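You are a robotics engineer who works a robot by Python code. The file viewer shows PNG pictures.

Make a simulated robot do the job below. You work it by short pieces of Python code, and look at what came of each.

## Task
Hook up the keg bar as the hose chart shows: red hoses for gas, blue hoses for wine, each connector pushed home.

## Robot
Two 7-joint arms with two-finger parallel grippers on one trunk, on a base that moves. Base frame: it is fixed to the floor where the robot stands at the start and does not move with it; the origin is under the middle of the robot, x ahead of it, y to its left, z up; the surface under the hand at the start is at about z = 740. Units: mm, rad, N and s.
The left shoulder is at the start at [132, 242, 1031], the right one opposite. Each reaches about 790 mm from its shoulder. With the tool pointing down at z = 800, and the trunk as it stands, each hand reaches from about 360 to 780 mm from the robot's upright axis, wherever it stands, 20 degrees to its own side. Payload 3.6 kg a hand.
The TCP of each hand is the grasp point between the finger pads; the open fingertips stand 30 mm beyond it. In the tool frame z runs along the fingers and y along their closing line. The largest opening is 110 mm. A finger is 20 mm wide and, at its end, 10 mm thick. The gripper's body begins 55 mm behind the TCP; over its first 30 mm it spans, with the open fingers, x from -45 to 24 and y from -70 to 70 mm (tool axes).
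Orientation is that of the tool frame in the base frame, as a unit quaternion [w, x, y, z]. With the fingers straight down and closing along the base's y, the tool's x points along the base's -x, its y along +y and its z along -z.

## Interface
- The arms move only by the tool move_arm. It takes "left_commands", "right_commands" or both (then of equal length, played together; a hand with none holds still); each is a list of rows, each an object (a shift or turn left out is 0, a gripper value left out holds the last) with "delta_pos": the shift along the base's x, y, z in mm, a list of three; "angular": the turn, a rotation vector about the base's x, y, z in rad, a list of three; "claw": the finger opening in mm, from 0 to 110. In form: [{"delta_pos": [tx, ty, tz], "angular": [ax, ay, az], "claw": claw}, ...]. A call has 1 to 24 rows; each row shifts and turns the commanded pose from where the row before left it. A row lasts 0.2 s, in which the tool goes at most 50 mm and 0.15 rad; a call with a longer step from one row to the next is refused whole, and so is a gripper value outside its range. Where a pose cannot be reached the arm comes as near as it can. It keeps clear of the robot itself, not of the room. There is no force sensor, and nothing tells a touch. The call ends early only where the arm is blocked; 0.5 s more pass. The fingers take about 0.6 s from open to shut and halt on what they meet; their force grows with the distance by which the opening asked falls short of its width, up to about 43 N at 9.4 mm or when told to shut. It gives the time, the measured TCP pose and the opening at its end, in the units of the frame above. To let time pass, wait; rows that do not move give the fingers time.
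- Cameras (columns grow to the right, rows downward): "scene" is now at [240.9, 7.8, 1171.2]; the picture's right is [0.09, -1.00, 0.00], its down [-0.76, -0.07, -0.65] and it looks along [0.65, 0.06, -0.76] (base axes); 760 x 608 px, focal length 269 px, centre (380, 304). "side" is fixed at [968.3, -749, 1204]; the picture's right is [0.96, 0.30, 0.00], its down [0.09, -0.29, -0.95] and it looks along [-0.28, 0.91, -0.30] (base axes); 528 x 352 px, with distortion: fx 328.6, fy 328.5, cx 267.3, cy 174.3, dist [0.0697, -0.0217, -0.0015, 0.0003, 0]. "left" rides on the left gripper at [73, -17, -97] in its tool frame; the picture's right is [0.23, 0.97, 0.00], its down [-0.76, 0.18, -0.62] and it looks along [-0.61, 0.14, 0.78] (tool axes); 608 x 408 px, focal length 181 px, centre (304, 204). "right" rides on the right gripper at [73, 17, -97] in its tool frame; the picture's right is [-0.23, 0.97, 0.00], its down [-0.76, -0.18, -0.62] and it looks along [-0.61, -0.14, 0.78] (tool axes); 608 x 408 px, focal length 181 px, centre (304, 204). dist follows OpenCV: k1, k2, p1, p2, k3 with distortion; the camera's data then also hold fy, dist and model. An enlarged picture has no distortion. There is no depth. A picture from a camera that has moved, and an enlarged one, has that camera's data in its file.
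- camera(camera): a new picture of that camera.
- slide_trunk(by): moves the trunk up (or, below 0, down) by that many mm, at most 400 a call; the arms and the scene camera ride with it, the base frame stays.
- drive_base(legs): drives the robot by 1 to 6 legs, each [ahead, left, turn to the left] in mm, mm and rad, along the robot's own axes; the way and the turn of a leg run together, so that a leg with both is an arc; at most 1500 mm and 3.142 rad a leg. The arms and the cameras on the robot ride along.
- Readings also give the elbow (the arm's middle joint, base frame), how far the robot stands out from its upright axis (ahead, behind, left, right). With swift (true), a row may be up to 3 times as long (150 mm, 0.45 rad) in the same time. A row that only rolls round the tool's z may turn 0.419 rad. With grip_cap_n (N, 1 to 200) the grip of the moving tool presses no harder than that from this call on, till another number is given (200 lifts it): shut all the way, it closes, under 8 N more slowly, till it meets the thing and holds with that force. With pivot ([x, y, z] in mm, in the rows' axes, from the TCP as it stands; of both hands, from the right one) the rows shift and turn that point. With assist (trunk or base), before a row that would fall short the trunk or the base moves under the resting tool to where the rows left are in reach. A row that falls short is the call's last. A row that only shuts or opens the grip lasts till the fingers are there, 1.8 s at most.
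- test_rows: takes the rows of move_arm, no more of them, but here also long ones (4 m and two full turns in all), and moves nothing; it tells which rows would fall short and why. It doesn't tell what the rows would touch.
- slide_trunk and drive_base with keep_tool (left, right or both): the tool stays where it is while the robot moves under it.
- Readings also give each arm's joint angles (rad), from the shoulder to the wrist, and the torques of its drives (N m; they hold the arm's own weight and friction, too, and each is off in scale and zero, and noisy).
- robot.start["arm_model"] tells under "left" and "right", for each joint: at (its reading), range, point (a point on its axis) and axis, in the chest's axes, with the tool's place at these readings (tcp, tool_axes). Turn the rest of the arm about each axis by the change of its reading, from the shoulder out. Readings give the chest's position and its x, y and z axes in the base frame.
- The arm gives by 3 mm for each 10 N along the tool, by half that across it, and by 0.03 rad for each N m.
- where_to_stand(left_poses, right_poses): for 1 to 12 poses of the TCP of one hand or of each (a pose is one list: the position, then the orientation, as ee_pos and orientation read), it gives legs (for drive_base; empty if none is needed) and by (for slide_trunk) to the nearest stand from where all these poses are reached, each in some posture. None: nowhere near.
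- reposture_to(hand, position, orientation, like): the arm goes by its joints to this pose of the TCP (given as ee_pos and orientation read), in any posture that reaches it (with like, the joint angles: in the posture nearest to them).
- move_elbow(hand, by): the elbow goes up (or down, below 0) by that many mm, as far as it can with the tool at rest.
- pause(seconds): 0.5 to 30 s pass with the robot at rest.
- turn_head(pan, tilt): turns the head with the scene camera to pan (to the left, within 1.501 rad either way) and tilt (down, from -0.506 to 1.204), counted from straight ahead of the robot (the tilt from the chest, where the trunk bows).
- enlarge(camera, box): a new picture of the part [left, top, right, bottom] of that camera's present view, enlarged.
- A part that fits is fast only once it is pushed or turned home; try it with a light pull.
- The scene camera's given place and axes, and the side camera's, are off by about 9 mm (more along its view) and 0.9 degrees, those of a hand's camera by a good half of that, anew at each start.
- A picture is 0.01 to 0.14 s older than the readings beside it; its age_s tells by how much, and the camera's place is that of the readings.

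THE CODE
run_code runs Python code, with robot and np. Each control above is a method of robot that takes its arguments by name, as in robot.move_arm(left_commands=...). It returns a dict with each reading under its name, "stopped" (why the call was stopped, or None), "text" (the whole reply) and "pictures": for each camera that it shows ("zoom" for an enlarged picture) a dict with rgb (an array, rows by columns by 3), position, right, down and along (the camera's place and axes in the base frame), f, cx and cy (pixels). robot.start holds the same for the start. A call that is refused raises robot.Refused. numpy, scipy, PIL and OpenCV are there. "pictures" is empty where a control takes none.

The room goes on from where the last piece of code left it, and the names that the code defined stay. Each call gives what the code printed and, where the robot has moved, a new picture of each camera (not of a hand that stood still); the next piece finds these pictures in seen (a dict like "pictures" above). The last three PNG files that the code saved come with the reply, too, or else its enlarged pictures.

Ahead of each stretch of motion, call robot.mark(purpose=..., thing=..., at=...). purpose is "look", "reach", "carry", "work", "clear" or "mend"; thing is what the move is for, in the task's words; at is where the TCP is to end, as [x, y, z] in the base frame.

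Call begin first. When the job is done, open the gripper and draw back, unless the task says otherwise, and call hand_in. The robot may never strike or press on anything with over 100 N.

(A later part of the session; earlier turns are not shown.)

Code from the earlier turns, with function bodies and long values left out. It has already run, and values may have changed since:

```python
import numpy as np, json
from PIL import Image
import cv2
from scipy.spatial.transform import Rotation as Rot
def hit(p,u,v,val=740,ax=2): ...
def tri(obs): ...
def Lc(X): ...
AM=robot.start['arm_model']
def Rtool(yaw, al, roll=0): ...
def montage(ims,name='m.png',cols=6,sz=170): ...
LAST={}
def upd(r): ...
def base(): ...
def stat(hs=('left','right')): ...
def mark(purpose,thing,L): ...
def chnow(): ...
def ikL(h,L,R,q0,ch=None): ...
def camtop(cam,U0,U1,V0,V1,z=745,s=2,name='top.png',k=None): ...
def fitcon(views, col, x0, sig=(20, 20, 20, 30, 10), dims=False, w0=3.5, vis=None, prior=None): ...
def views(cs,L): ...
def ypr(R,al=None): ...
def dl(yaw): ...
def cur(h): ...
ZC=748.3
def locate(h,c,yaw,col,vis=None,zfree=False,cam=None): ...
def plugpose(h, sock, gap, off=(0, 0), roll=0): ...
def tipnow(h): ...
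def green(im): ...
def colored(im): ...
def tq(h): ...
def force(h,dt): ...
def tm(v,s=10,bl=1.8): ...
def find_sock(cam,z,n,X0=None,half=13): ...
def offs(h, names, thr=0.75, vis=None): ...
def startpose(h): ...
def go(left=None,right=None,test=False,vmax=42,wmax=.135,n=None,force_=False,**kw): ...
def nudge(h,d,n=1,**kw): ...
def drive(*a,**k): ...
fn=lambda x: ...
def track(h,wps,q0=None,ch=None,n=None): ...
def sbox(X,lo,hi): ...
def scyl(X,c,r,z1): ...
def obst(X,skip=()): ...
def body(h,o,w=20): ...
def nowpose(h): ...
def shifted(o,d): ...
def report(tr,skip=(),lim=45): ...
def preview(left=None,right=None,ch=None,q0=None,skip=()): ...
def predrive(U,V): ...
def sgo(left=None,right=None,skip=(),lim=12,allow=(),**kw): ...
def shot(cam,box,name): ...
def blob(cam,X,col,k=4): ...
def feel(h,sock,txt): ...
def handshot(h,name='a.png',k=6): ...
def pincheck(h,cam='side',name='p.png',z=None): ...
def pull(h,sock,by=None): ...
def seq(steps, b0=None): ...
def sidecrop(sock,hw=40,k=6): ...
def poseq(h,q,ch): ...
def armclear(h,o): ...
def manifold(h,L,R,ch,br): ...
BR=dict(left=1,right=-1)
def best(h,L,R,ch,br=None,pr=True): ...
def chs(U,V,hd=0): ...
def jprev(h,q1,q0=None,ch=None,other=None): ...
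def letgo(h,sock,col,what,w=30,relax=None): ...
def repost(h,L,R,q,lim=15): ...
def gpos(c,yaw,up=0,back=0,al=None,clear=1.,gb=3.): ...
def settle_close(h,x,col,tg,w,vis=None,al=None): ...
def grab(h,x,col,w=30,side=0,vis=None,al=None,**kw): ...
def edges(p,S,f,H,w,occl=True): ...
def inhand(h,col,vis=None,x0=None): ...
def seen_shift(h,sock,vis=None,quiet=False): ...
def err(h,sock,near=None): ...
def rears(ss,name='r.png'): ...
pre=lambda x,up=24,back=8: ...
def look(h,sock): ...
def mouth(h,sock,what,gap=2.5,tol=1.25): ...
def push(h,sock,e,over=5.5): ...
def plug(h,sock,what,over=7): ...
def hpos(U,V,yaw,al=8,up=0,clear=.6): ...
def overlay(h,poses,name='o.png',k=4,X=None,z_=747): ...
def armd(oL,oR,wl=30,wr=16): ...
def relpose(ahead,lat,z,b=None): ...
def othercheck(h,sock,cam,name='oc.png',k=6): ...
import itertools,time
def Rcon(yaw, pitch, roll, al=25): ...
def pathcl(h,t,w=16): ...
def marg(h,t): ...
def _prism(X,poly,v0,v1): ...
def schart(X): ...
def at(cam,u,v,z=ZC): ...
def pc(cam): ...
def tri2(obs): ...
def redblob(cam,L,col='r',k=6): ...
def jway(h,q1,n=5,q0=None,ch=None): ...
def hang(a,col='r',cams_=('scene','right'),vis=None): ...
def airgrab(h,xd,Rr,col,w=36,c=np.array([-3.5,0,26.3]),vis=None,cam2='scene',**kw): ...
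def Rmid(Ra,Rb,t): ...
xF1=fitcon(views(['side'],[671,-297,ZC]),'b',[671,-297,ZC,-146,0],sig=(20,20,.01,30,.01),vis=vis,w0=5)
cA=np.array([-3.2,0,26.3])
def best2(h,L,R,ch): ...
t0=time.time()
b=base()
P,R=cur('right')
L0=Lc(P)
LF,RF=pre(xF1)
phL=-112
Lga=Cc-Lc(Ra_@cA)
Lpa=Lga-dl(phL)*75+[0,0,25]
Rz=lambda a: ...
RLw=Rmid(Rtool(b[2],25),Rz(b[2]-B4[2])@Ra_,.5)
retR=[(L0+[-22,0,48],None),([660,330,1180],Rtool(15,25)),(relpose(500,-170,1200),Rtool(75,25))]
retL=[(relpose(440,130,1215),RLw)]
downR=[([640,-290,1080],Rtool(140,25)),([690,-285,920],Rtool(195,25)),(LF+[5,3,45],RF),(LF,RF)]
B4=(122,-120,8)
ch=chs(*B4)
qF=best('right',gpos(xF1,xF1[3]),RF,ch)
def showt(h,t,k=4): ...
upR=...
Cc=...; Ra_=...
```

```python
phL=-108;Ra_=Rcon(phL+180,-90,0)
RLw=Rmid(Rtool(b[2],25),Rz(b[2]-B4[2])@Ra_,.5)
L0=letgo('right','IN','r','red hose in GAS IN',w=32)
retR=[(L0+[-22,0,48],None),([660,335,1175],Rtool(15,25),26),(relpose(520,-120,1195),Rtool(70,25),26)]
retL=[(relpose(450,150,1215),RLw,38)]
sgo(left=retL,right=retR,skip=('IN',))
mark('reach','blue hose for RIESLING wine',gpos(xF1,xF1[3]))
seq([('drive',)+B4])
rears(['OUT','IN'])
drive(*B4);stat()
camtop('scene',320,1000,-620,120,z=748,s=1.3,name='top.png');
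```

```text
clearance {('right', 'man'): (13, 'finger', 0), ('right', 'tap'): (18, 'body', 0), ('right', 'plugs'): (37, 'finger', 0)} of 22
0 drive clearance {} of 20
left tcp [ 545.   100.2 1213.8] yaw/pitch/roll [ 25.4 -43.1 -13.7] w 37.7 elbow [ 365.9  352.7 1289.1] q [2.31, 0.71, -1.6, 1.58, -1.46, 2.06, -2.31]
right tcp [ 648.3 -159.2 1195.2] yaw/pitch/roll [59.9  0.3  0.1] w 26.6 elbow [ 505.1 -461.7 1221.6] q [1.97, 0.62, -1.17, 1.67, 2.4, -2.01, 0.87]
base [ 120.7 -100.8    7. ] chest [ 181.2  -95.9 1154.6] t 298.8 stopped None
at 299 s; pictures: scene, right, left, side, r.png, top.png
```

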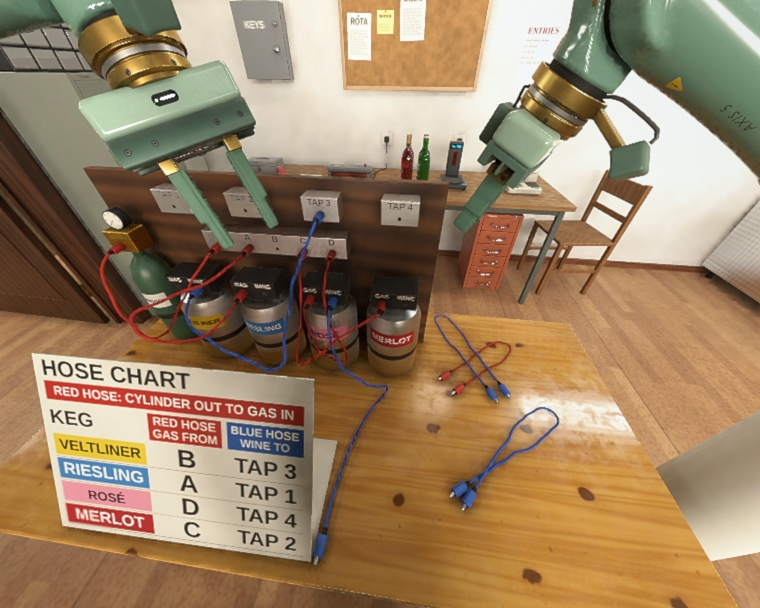

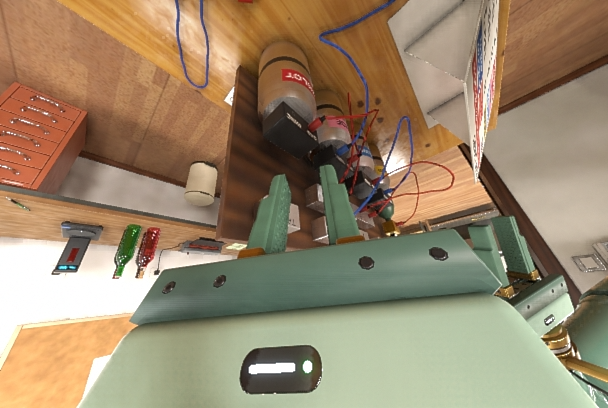

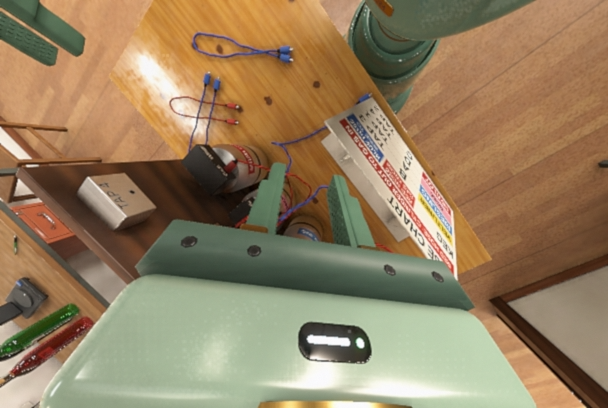

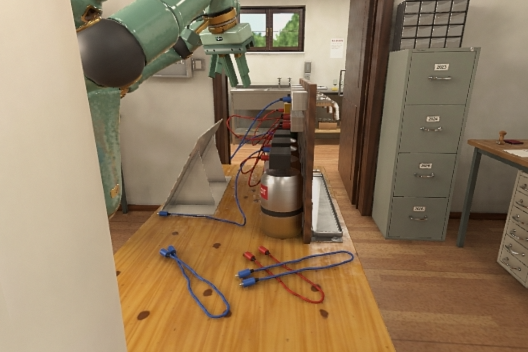

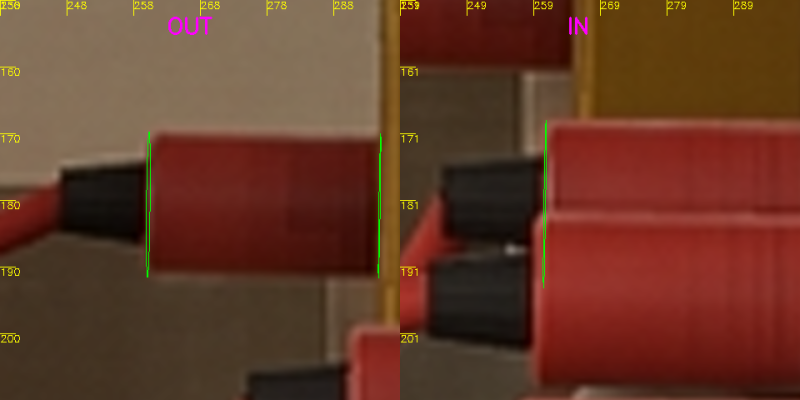

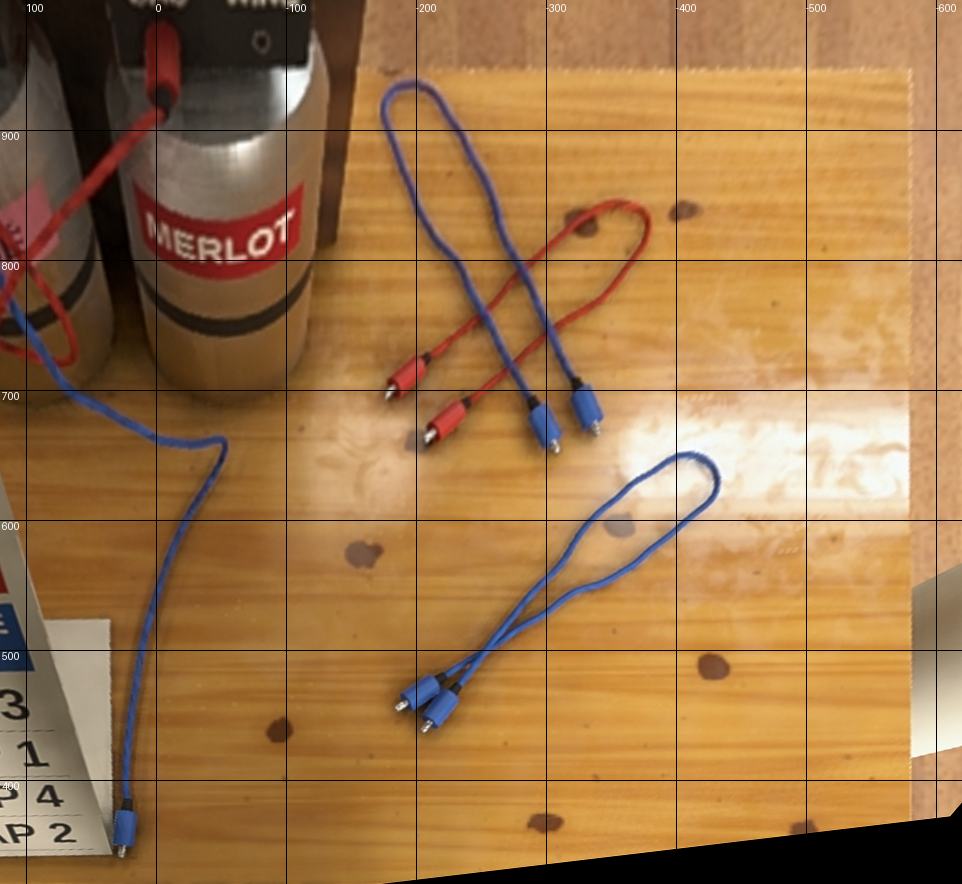

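```python
xF1=fitcon(views(['scene','side'],xF1[:3]),'b',xF1,w0=4);print(xF1);xF1[2]=ZC
LF,RF=pre(xF1);ch=chnow()
qF=best('right',gpos(xF1,xF1[3]),RF,ch)
Lup=LF+[3,2,45];qU=track('right',[(Lup,RF)],qF,ch)[-1]['q'];print(qU.round(2).tolist())
repost('right',Lup,RF,qU)
sgo(right=[(LF,RF)],vmax=25)
vis=[];x=locate('right',xF1[:3],xF1[3],'b',vis);print(x);stat(['right'])
overlay('right',[(gpos(x,x[3]),Rtool(x[3],25),26)])
```

```text
[ 671.2 -298.6  748.9  209.    -3.4]
right [1.26, 0.37, -1.26, 0.86, 1.99, -2.25, -2.25] clear 68 table margin 0.61 elbow [ 507. -386. 1016.]
[1.38, 0.41, -1.31, 0.96, 2.24, -2.45, -2.05]
tcp path [[648.0, -161.0, 1194.0], [681.0, -173.0, 1143.0], [705.0, -189.0, 1085.0], [718.0, -209.0, 1024.0], [721.0, -232.0, 961.0], [713.0, -258.0, 900.0], [694.0, -286.0, 842.0]]
clearance {} of 25
clearance {('right', 'table'): (27, 'finger', 2)} of 3
[ 670.6 -298.7  748.3  208.2   -0. ]
right tcp [ 691.4 -287.4  795.8] yaw/pitch/roll [-151.1    0.1   -0.2] w 26.6 elbow [ 508.8 -381.2 1025.6] q [1.29, 0.36, -1.24, 0.86, 2.05, -2.35, -2.19]
base [ 120.8 -100.6    7. ] chest [ 181.6  -96.2 1154.2] t 302.9 stopped None
at 303 s; pictures: scene, right, side, o.png
```

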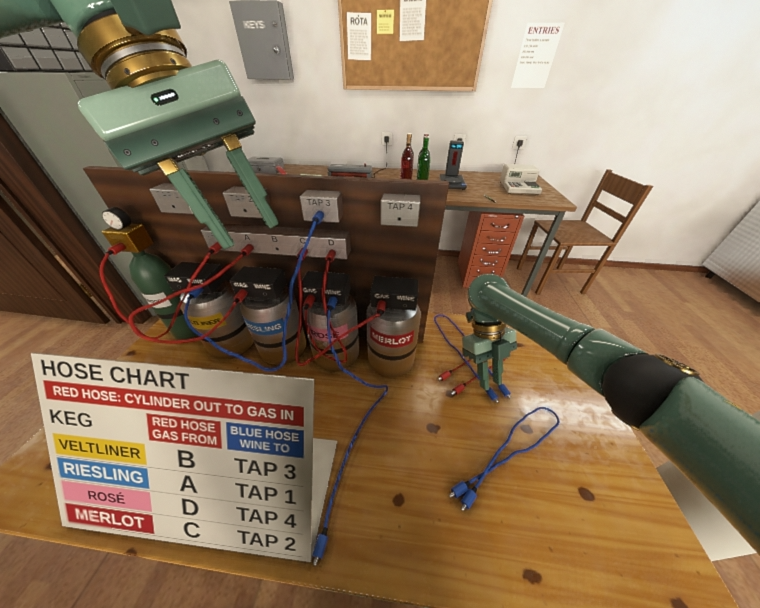

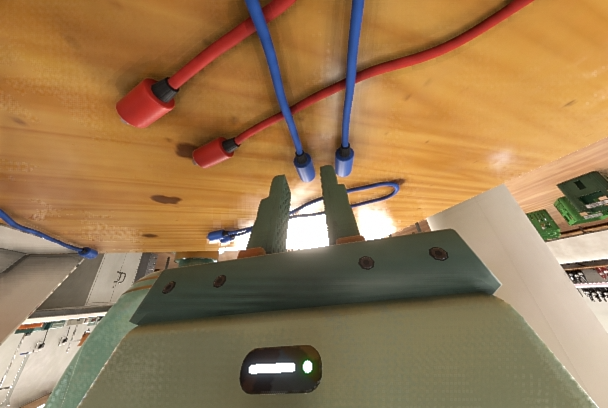

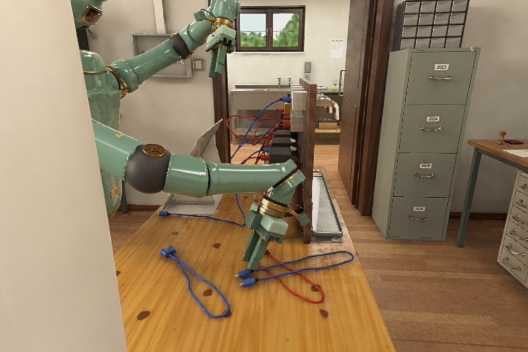

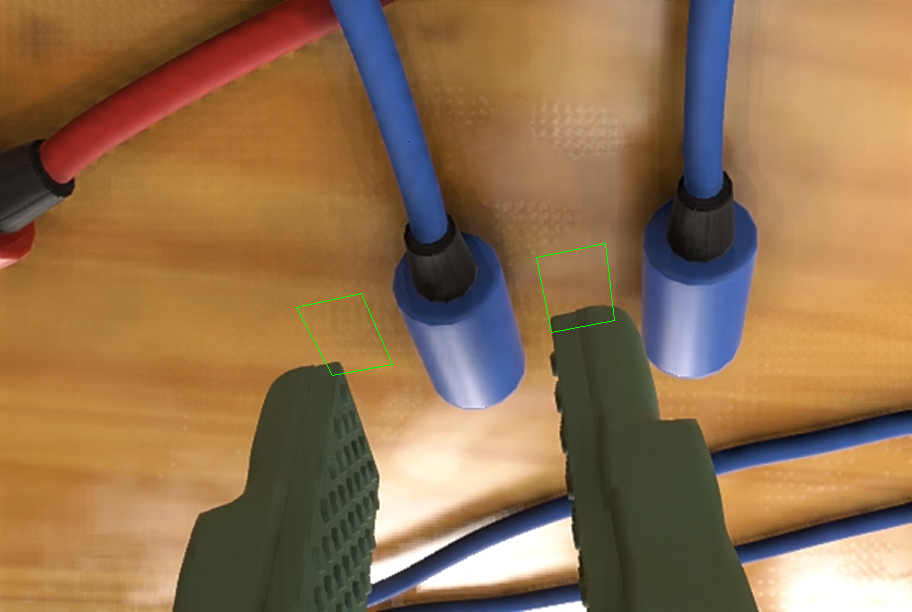

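```python
vis=[];x=grab('right',x,'b',w=26,vis=vis);montage(vis,cols=4,sz=250)
Lhi=np.array([580,-222,1540.]);Rhi=Rcon(20,42,0);ch=chnow()
print(best2('right',Lhi,Rhi,ch))
qhi,ok=ikL('right',Lhi,Rhi,np.array([2.6,0.6,-1.2,1.5,2.1,-2.0,1.5]));print(qhi.round(2).tolist(),ok,poseq('right',qhi,ch)['el'])
```

```text
seen [ 670.6 -298.7  748.3  208.2   -0. ]
clearance {('right', 'table'): (3, 'finger', 1)} of 2
landed off: along -0.6 right 0.4 up 0.3
right in hand [-3.1, -0.01, 29.29] tilt 25.0 skew 0.0
width 14.3 expected [-3.4  0.  29.1] front clearance 6.4 axis z 748.0
(np.float64(1.12), [2.52, 0.46, -0.85, 1.37, 2.12, -2.35, 1.52], 168, 'pillar', np.float64(0.45), array([ 438., -428., 1365.]))
[2.68, 0.55, -1.15, 1.37, 2.16, -2.06, 1.37] True [ 403.6 -454.5 1382.1]
at 305 s; pictures: scene, right, side, m.png
```

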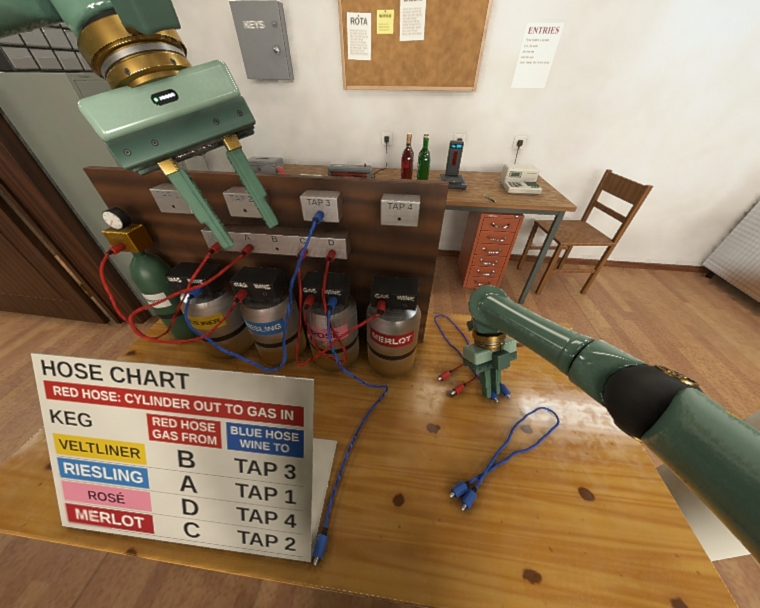

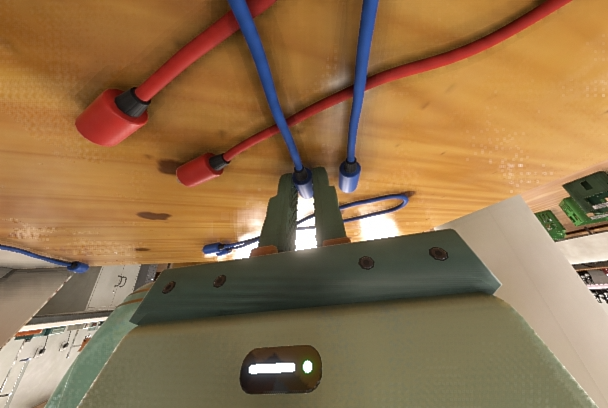

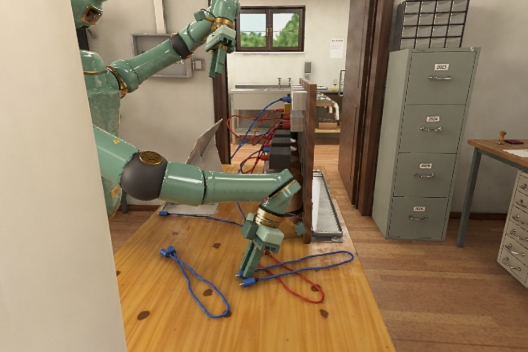

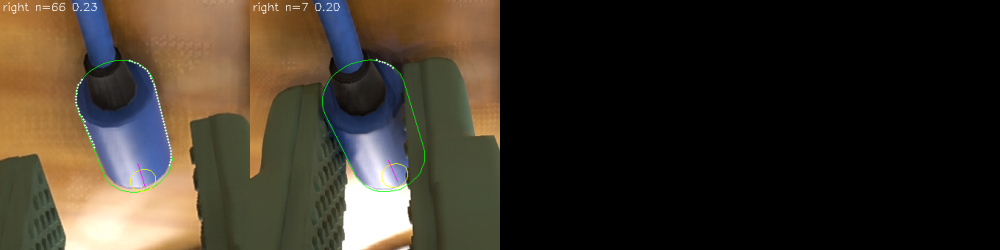

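```python
mark('carry','blue hose for RIESLING wine',Lhi)
P,R=cur('right');sgo(right=[(Lc(P)+[-8,-3,85],None)],vmax=32)
qhi,ok=ikL('right',Lhi,Rhi,np.array([2.6,0.5,-1.0,1.37,2.14,-2.2,1.45]))
repost('right',Lhi,Rhi,qhi);stat()
```

```text
clearance {('right', 'table'): (21, 'finger', 0)} of 5
tcp path [[673.0, -295.0, 859.0], [726.0, -272.0, 967.0], [753.0, -254.0, 1086.0], [752.0, -239.0, 1209.0], [722.0, -229.0, 1331.0], [664.0, -223.0, 1444.0], [580.0, -222.0, 1540.0]]
clearance {} of 25
Traceback (most recent call last):
  File "code154", line 4, in <module>
    repost('right',Lhi,Rhi,qhi);stat()
    ~~~~~~^^^^^^^^^^^^^^^^^^^^^
  File "code65", line 12, in repost
    r=upd(robot.reposture_to(hand=h,position=W(L).tolist(),orientation=quat(R),like=q.tolist()));CMD[h]=(W(L),R)
          ~~~~~~~~~~~~~~~~~~^^^^^^^^^^^^^^^^^^^^^^^^^^^^^^^^^^^^^^^^^^^^^^^^^^^^^^^^^^^^^^^^^^^
Refused: it found no way there; nothing moved
at 306 s; pictures: scene, right, side
```

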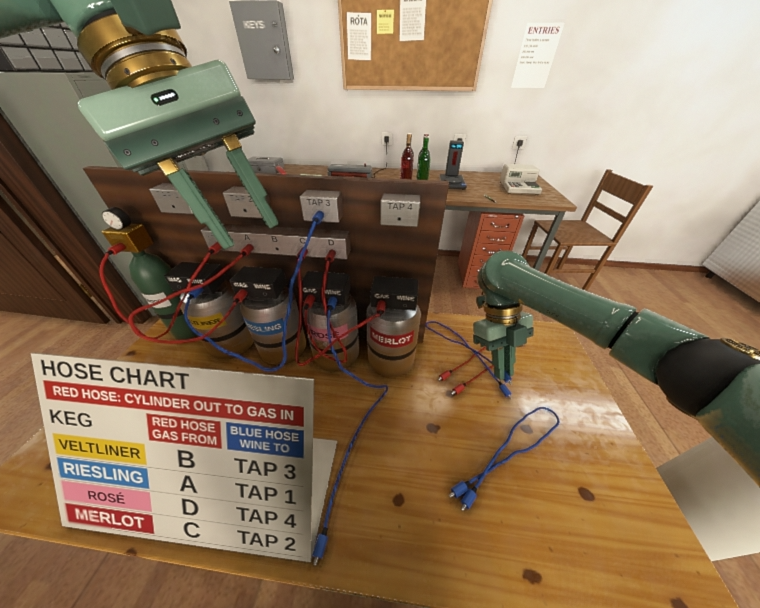

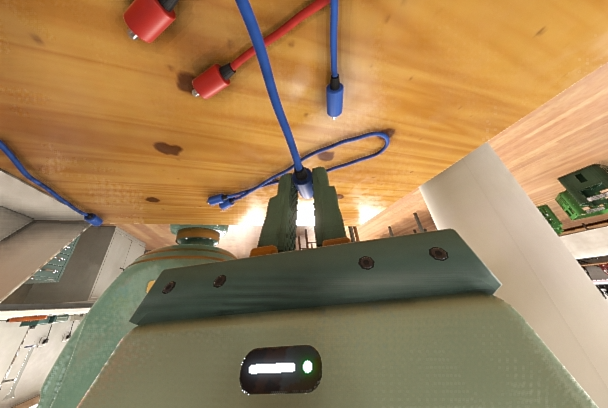

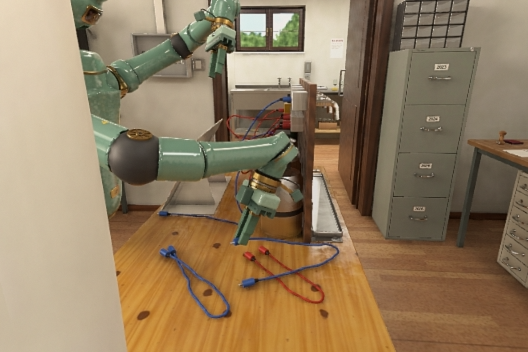

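```python
stat(['right'])
wj=jway('right',qhi,6);print([(w[0].round().tolist(),ypr(w[1]).round().tolist()) for w in wj])
for name,ps in(('joint',[w[0] for w in wj]),('near',[[695,-285,970],[700,-270,1090],[690,-255,1210],[660,-240,1330],[620,-228,1445],Lhi])):
    w=[(p_,a[1]) for p_,a in zip(ps,wj)];t=track('right',w);print(name,len(t),all(a['ok'] for a in t),marg('right',t),pathcl('right',t),t[-1]['q'].round(2).tolist());go(right=w,test=True)
```

```text
right tcp [ 674.5 -292.8  859.7] yaw/pitch/roll [-151.6   -0.1    0. ] w 14.3 elbow [ 514.7 -428.9 1060. ] q [1.4, 0.52, -1.33, 1.16, 2.35, -2.49, -1.91]
base [ 120.8 -100.6    7. ] chest [ 180.8  -96.  1154.3] t 305.9 stopped None
[([726.0, -272.0, 967.0], [178.0, -18.0, 7.0]), ([753.0, -254.0, 1086.0], [141.0, -31.0, -3.0]), ([752.0, -239.0, 1209.0], [100.0, -27.0, -21.0]), ([722.0, -229.0, 1331.0], [70.0, -6.0, -32.0]), ([664.0, -223.0, 1444.0], [48.0, 20.0, -24.0]), ([580.0, -222.0, 1540.0], [20.0, 42.0, -0.0])]
joint 53 True (np.float64(0.1), 1) (61, 'panel') [2.87, 0.59, -1.47, 1.37, 2.23, -1.8, 1.24]
29 rows: every row is in reach
near 53 True (np.float64(0.08), 1) (94, 'panel') [2.89, 0.6, -1.51, 1.37, 2.25, -1.77, 1.23]
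29 rows: every row is in reach
at 306 s; pictures: scene, side
```

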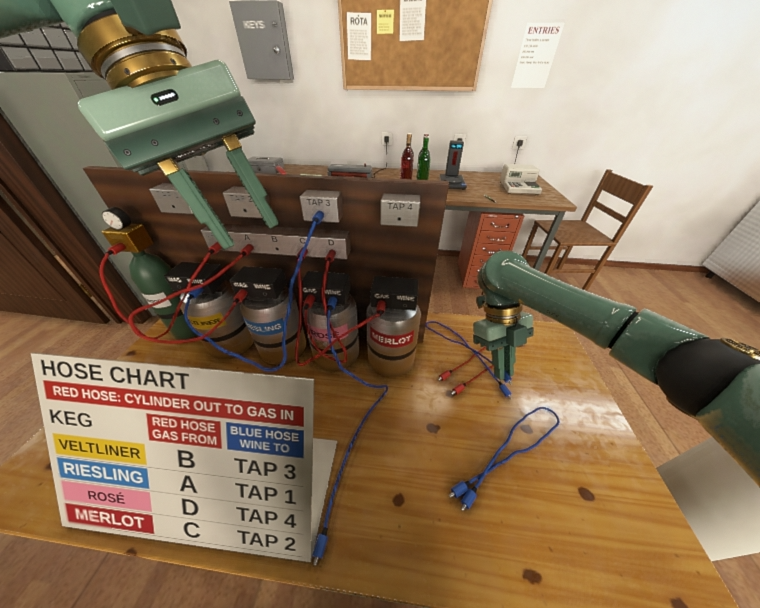

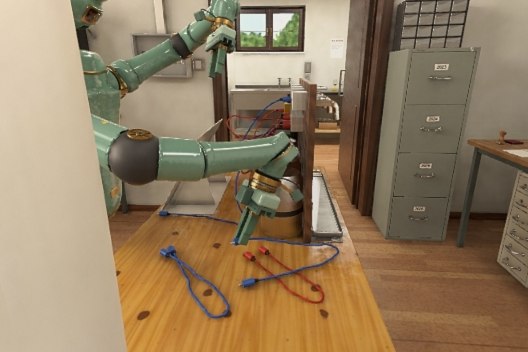

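```python
ps=[[695,-290,970],[700,-290,1090],[690,-285,1210],[660,-270,1330],[620,-245,1445],Lhi]
sgo(right=[(p_,a[1]) for p_,a in zip(ps,wj)],wmax=.145);stat()
shot('side',[130,0,380,330],'s.png');
```

```text
clearance {} of 53
left tcp [ 545.1   99.8 1213.9] yaw/pitch/roll [ 25.4 -43.1 -13.7] w 37.7 elbow [ 365.9  352.7 1289.1] q [2.31, 0.71, -1.6, 1.58, -1.46, 2.06, -2.31]
right tcp [ 578.2 -223.3 1539. ] yaw/pitch/roll [20.2 42.  -0.1] w 14.2 elbow [ 388.4 -465.3 1387.5] q [2.74, 0.58, -1.25, 1.38, 2.18, -1.98, 1.33]
base [ 120.8 -100.6    7. ] chest [ 182.   -94.3 1155.6] t 313.2 stopped None
at 315 s; pictures: scene, right, side, s.png
```

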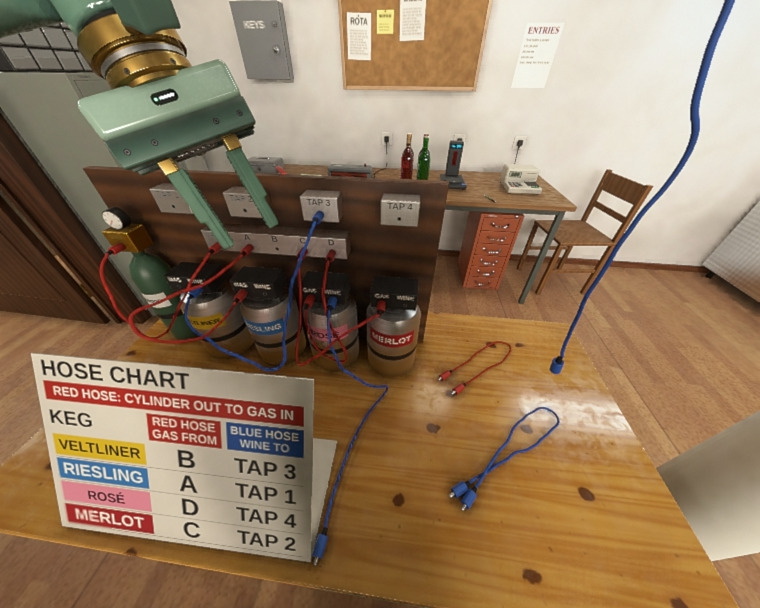

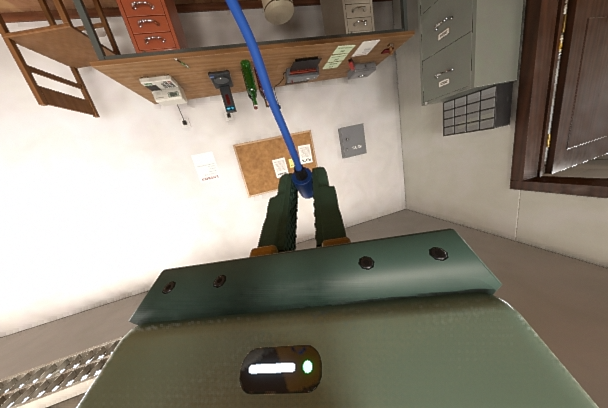

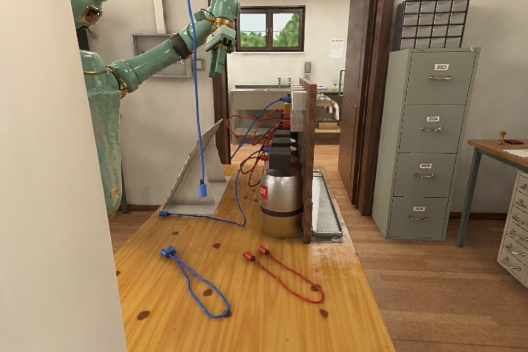

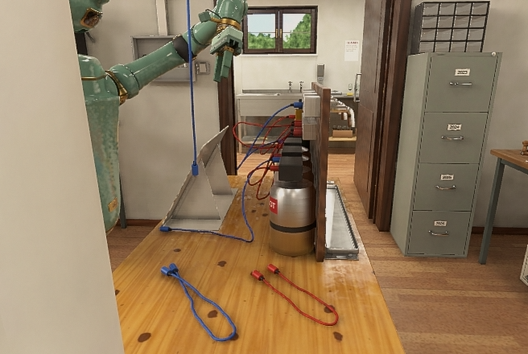

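```python
a=tri2([('scene',556,366),('side',203,190)]);print(a)
vis=[];xd=hang(a,'b',('scene','side'),vis);print(LAST['time'],xd);montage(vis,cols=4,sz=250)
ch=chnow();Cc=np.array([560,-250,xd[2]])
for ph in(-100,-108,-115):
    Ra_=Rcon(ph+180,-90,0);Lga=Cc-Lc(Ra_@cA);Lpa=Lga-dl(ph)*60+[0,0,35];print(ph,best2('left',Lga,Ra_,ch),best2('left',Lpa,Ra_,ch))
```

```text
[ 592.6 -326.2  964.5]
313.2 [ 639.9 -478.9 1070.7  131.   -90.3]
-100 (np.float64(1.13), [1.79, 0.16, -1.58, 1.55, -0.95, 0.74, -1.08], 108, 'chart', np.float64(0.54), array([ 479.,  207., 1163.])) (np.float64(1.13), [1.96, 0.31, -1.7, 1.6, -0.64, 0.79, -1.3], 135, 'plugs', np.float64(0.59), array([ 461.,  252., 1213.]))
-108 (np.float64(1.12), [1.94, 0.09, -1.79, 1.4, -0.46, 0.87, -1.56], 116, 'tap', np.float64(0.49), array([ 478.,  184., 1206.])) (np.float64(1.13), [2.09, 0.2, -1.9, 1.41, -0.3, 1.01, -1.73], 105, 'tap', np.float64(0.6), array([ 462.,  217., 1246.]))
-115 (np.float64(1.11), [1.88, 0.03, -1.72, 1.25, -0.6, 1.11, -1.67], 94, 'tap', np.float64(0.43), array([ 482.,  166., 1189.])) (np.float64(1.11), [1.68, 0.11, -1.28, 1.22, -1.16, 1.45, -1.54], 78, 'tap', np.float64(0.51), array([ 481.,  193., 1138.]))
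at 325 s; pictures: m.png
```

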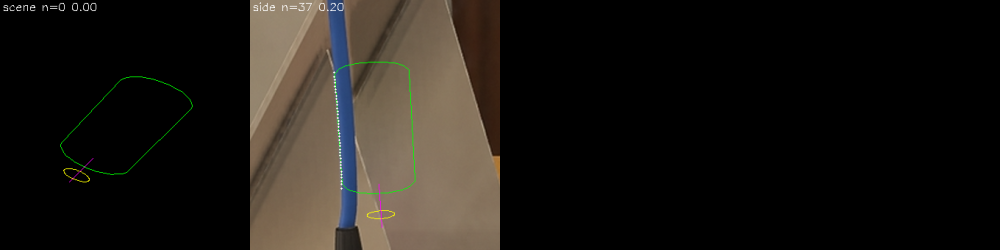

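```python
def bluefind(L,cams_=('scene','side'),col='b',k=3):
    ob=[redblob(c,L,col,k) for c in cams_];X,e=tri([o[:3] for o in ob]);return Lc(X),e,ob
for i in range(4):
    X,e,ob=bluefind([565,-250,960]);print(X,e)
Image.fromarray(np.hstack([cv2.resize(o[3]['rgb'],(500,380)) for o in ob])).save('z.png')
```

```text
[ 542.7 -202.7  961.8] [0.6, 0.6]
[ 555.8 -221.5  945.5] [1.0, 1.0]
[ 555.2 -231.7  962.7] [1.5, 1.5]
[ 545.2 -200.2  950.6] [0.4, 0.4]
at 338 s; pictures: z.png
```

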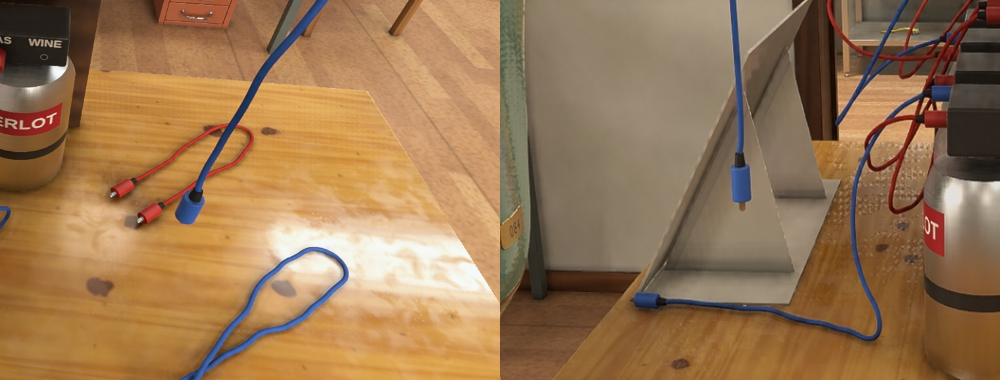

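```python
Cc=np.array([550,-216,955.]);phL=-104;Ra_=Rcon(phL+180,-90,0);Lga=Cc-Lc(Ra_@cA);Lpa=Lga-dl(phL)*62+[0,0,35]
r1=best2('left',Lga,Ra_,ch);print(r1)
qp=track('left',[(Lpa,Ra_)],np.array(r1[1]),ch)[-1]['q'];print(qp.round(2).tolist())
mark('reach','blue hose for TAP 1',Lga)
repost('left',Lpa,Ra_,qp);stat(['left'])
upd(robot.pause(seconds=8))
for i in range(5):
    p,u,v,z=redblob('left',Cc,'b',3);q_,u2,v2,z2=redblob('scene',Cc,'b',4);print(Lc(hit(p,u,v,955)),Lc(hit(q_,u2,v2,955)))
```

```text
(np.float64(1.05), [1.93, 0.11, -2.15, 1.54, 0.09, 0.64, -2.07], 67, 'chart', np.float64(0.42), array([ 479.,  195., 1192.]))
[2.03, 0.25, -2.18, 1.6, 0.04, 0.79, -2.09]
tcp path [[545.0, 102.0, 1215.0], [547.0, 53.0, 1182.0], [546.0, 6.0, 1151.0], [547.0, -39.0, 1121.0], [551.0, -78.0, 1089.0], [560.0, -111.0, 1051.0], [570.0, -134.0, 1004.0]]
clearance {('left', 'plugs'): (42, 'body', 24)} of 25
left tcp [ 569.7 -133.  1003.7] yaw/pitch/roll [ 17.1 -89.8  -0.1] w 37.7 elbow [ 459.4  244.6 1210.7] q [2.0, 0.28, -2.13, 1.6, -0.06, 0.78, -2.01]
base [ 120.8 -100.6    7. ] chest [ 180.8  -95.3 1155.4] t 340.4 stopped None
[ 555.2 -219.3  955. ] [ 550.3 -219.5  955. ]
[ 555.3 -219.1  955. ] [ 550.3 -219.5  955. ]
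[ 555.3 -218.9  955. ] [ 550.4 -219.5  955. ]
[ 555.2 -219.4  955. ] [ 550.4 -219.5  955. ]
[ 555.3 -219.1  955. ] [ 550.4 -219.6  955. ]
at 349 s; pictures: scene, left, side, 1615_zoom.png, 1617_zoom.png, 1619_zoom.png
```

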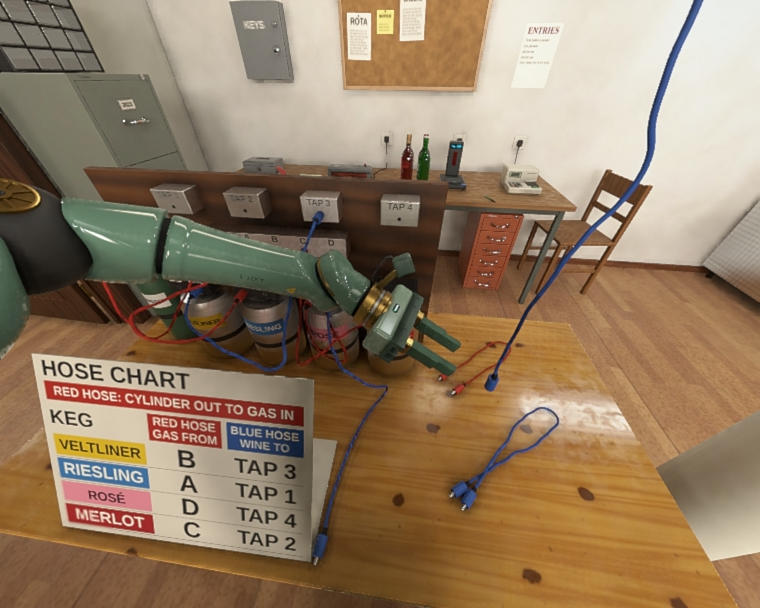

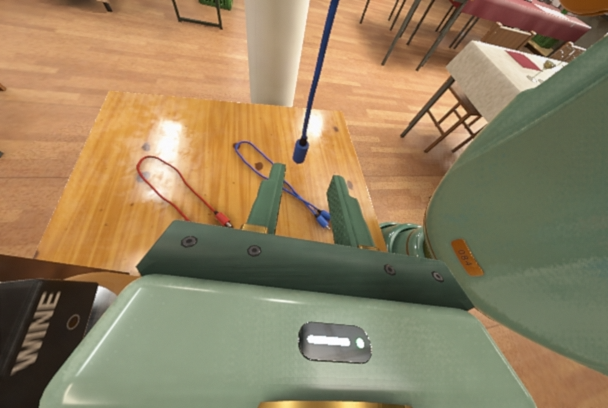

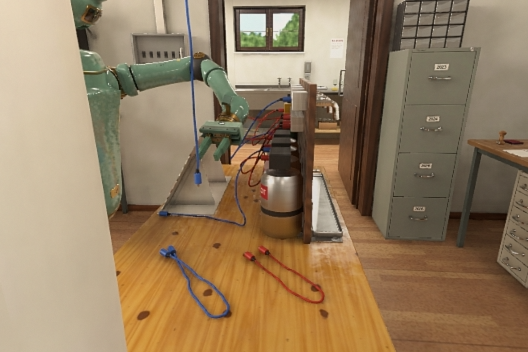

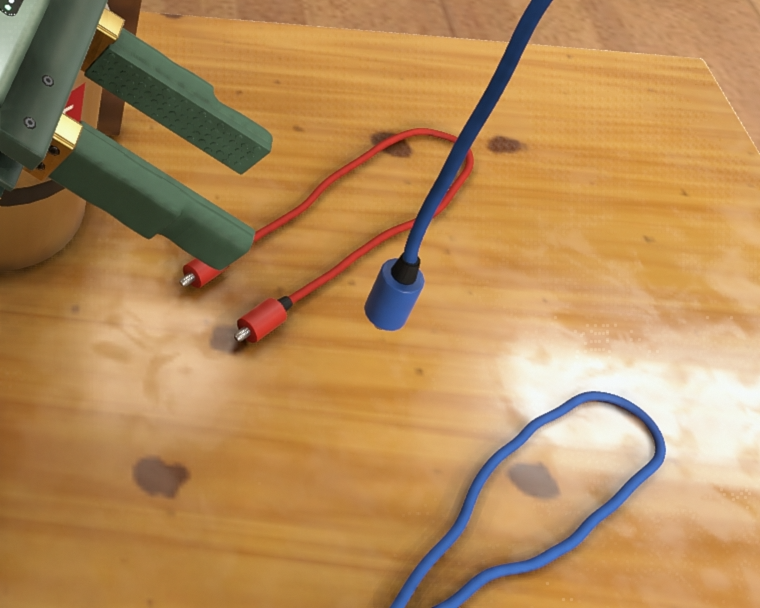

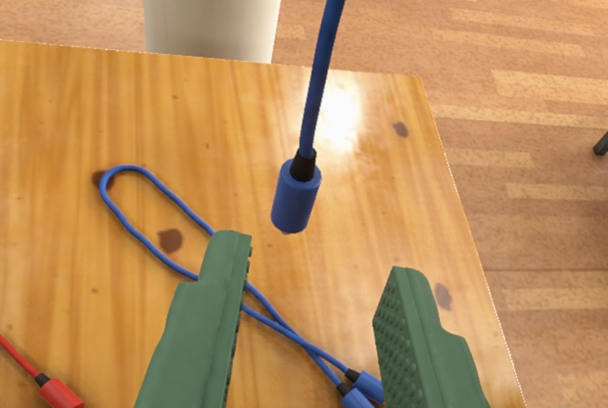

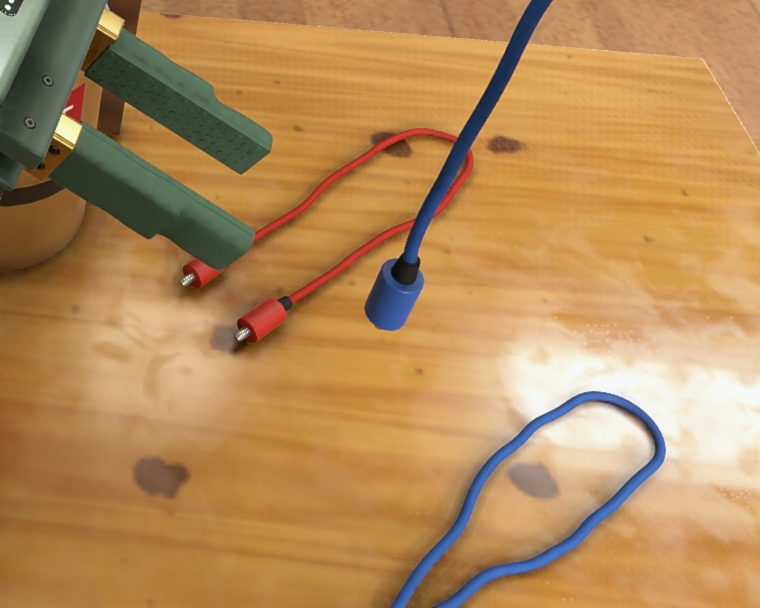

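```python
S=[]
for i in range(4):
    xd=fitcon(views(['scene','side','left'],[552,-218,952]),'b',[552,-218,952,0,-89],sig=(20,20,20,180,5),w0=6) if i==0 else fitcon(views(['scene','side','left'],X),'b',np.r_[X,0,-89],sig=(20,20,20,180,5),w0=6)
    print(LAST['time'],xd);S.append(xd)
    if i<3: upd(robot.pause(seconds=.5 if i!=1 else .9));X=bluefind([552,-218,952])[0]
vis=[];fitcon(views(['scene','side','left'],xd[:3]),'b',xd,sig=(20,20,20,180,5),w0=3,vis=vis);montage(vis,cols=3,sz=300)
```

```text
349.3 [ 553.8 -220.6  956.1  -18.4  -89.8]
349.8 [ 553.8 -220.6  956.1 -363.4  -89.7]
350.7 [ 553.8 -220.6  956.1 -447.7  -90.5]
351.2 [ 553.9 -220.6  956.1 -431.   -90.3]
at 351 s; pictures: scene, side, m.png
```

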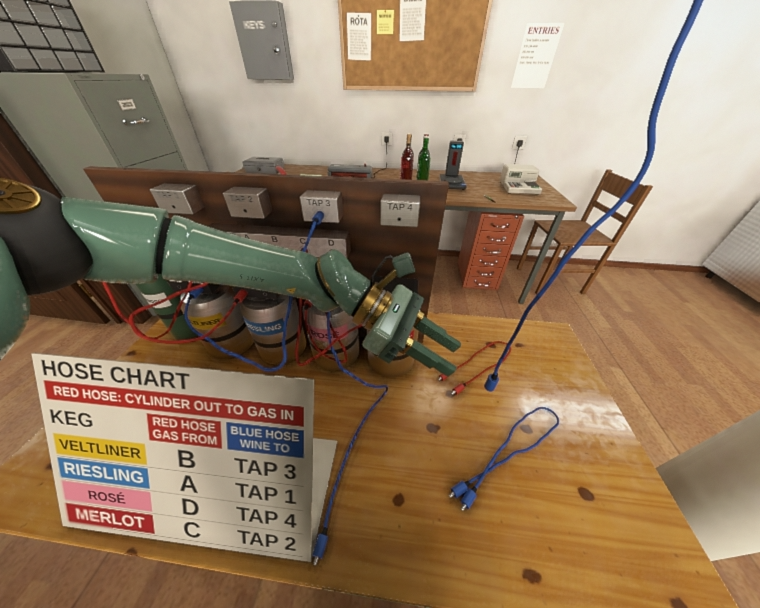

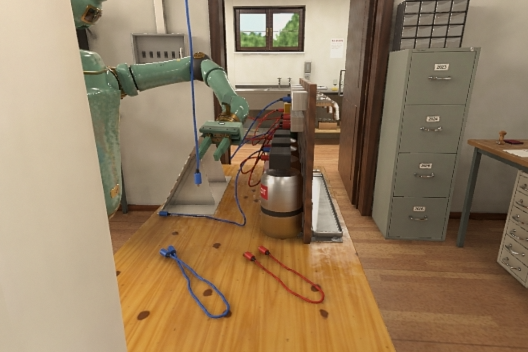

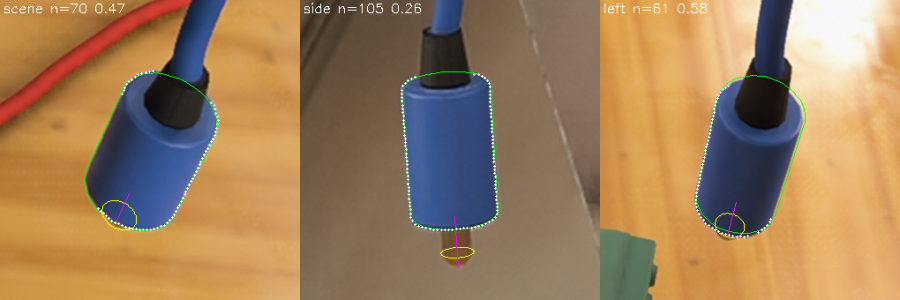

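```python
vis=[];airgrab('left',xd,Ra_,'b',vis=vis,cam2='side');montage(vis,cols=4,sz=300);stat()
```

```text
clearance {('left', 'plugs'): (43, 'body', 0)} of 4
seen [ 554.1 -222.   956.4    4.5  -90.1] in tool [-3.9 -0.8 26.4]
left in hand [-3.64, 0.0, 26.6] tilt 25.0 skew 0.0
width 14.1 front clearance 5.8
left tcp [ 559.1 -198.3  970.1] yaw/pitch/roll [ 89.3 -89.9   0. ] w 14.1 elbow [ 476.5  200.1 1179.8] q [1.88, 0.12, -2.09, 1.51, -0.05, 0.65, -1.96]
right tcp [ 578.4 -223.4 1539. ] yaw/pitch/roll [20.2 42.  -0.1] w 14.2 elbow [ 389.9 -463.3 1389.2] q [2.73, 0.58, -1.24, 1.38, 2.18, -1.98, 1.34]
base [ 120.8 -100.6    7. ] chest [ 181.3  -95.2 1155.3] t 353.0 stopped None
at 353 s; pictures: scene, left, side, m.png
```

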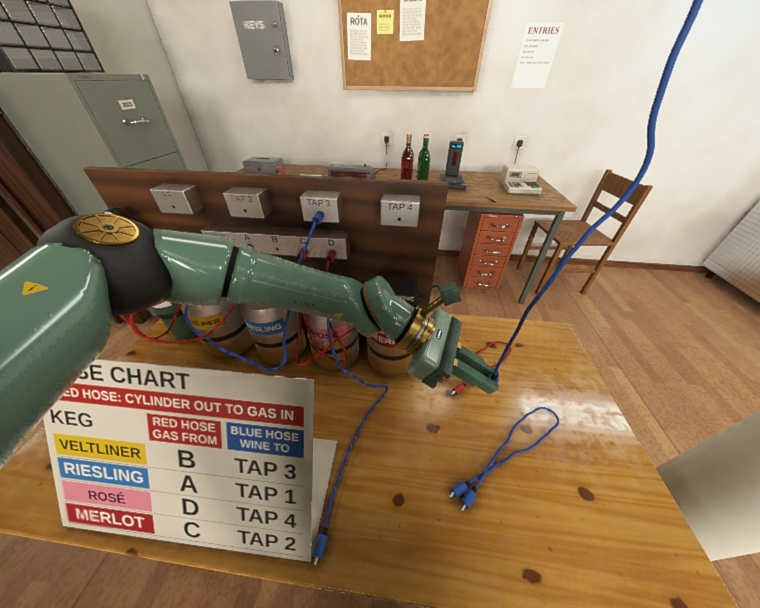

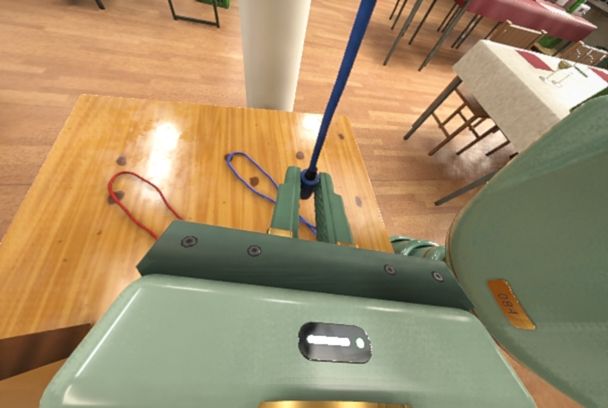

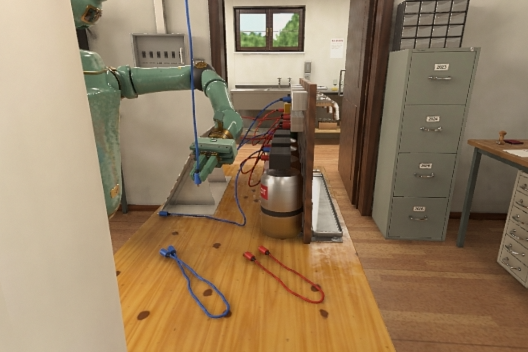

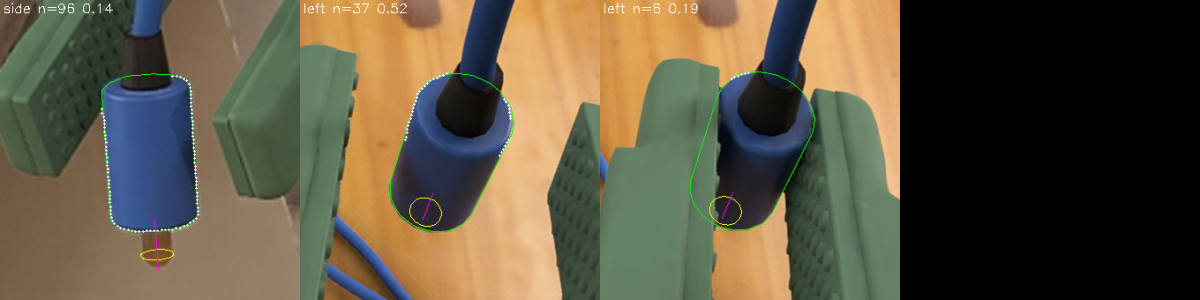

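```python
b=base();B5=(105,300,0)
RLc=Rtool(b[2],25)
wl=[([560,-140,1090],Rmid(Ra_,RLc,.3)),([575,-10,1240],Rmid(Ra_,RLc,.75)),(relpose(480,115,1320),RLc)]
wr=[([590,-240,1480],Rcon(15,28,0)),([605,-200,1390],Rcon(10,10,0)),(relpose(480,-90,1320),RLc)]
Lk,Rk=plugpose('right','RieW',14);Lt,Rt=plugpose('left','T1',14);print(Lk,Lt)
seq([dict(left=wl,right=wr),('drive',)+B5,
 dict(left=[([690,420,1290],Rt),([700,410,1170],Rt)],right=[([690,215,1260],Rk),(Lk+[10,0,80],Rk),(Lk,Rk)],skip=('RieW',)),
 dict(right=[(Lk+[24,0,0],Rk)],skip=('RieW',)),dict(left=[(Lt,Rt),(Lt+[24,0,0],Rt)],skip=('T1',))])
n=max(len(track('left',wl)),len(track('right',wr)));print([int(np.linalg.norm(a['P']-b_['P'])) for a,b_ in zip(track('left',wl,None,None,n),track('right',wr,None,None,n))])
```

```text
[665.1 220.8 984.5] [ 725.8  394.4 1138.6]
0 left ok [2.97, 0.32, -2.19, 1.48, -1.31, 1.68, -2.8] elbow [ 281.  238. 1431.] margin 0.0 j 1 |q6| 0.68
0 right ok [2.61, 0.36, -1.64, 1.43, 2.68, -2.11, 1.8] elbow [ 436. -392. 1380.] margin 0.18 j 5 |q6| 2.01
  clearance {'arms': (55, 24)} of 28
1 drive clearance {'arms': (65, 0)} of 20
2 left ok [2.59, 0.27, -2.26, 1.43, -1.41, 1.31, -2.61] elbow [ 403.  600. 1369.] margin 0.03 j 1 |q6| 1.31
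2 right ok [1.93, 0.42, -1.78, 1.74, 1.74, -1.56, 1.84] elbow [ 477.  -45. 1199.] margin 0.23 j 5 |q6| 1.56
  clearance {'arms': (65, 3), ('right', 'keg'): (28, 'finger', 17), ('right', 'plugs'): (23, 'finger', 19), ('right', 'chart'): (35, 'cam', 19)} of 20
3 right ok [1.91, 0.39, -1.76, 1.63, 1.74, -1.54, 1.75] elbow [ 481.  -36. 1193.] margin 0.79 j 2 |q6| 1.54
  clearance {('right', 'chart'): (44, 'cam', 0), ('right', 'keg'): (8, 'finger', 1), ('right', 'plugs'): (20, 'finger', 1)} of 2
4 left ok [2.43, 0.16, -2.27, 1.19, -1.41, 1.29, -2.69] elbow [ 438.  567. 1334.] margin 0.3 j 3 |q6| 1.27
  clearance {('right', 'keg'): (8, 'finger', 0), ('right', 'plugs'): (20, 'finger', 3), ('left', 'tap'): (8, 'finger', 3), ('left', 'panel'): (42, 'finger', 3), ('left', 'man'): (44, 'finger', 3)} of 4
[549, 527, 506, 485, 465, 445, 425, 405, 385, 367, 350, 332, 316, 300, 285, 271, 257, 245, 234, 223, 214, 207, 203, 199, 198, 198, 201, 205]
at 353 s; pictures: none, as the robot has not moved
```

```python
mark('carry','blue hose to RIESLING wine',Lk)
wl[-1]=(relpose(490,115,1315),RLc);wr[-1]=(relpose(490,-90,1315),RLc)
sgo(left=wl,right=wr);stat()
shot('side',[100,0,350,260],'s.png');
```

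```text
clearance {'arms': (54, 23)} of 28
left tcp [ 590.8   72.6 1315.2] yaw/pitch/roll [ 7.  -0.1 -0.2] w 14.1 elbow [ 321.3  261.7 1400.6] q [2.78, 0.4, -1.92, 1.46, -1.62, 1.88, -2.79]
right tcp [ 619.2 -131.2 1314.4] yaw/pitch/roll [7.1 0.3 0.1] w 14.2 elbow [ 445.8 -390.  1370.8] q [2.56, 0.36, -1.6, 1.42, 2.63, -2.13, 1.81]
base [ 120.8 -100.6    7. ] chest [ 181.2  -95.  1155.5] t 357.4 stopped None
at 358 s; pictures: scene, right, left, side, s.png
```

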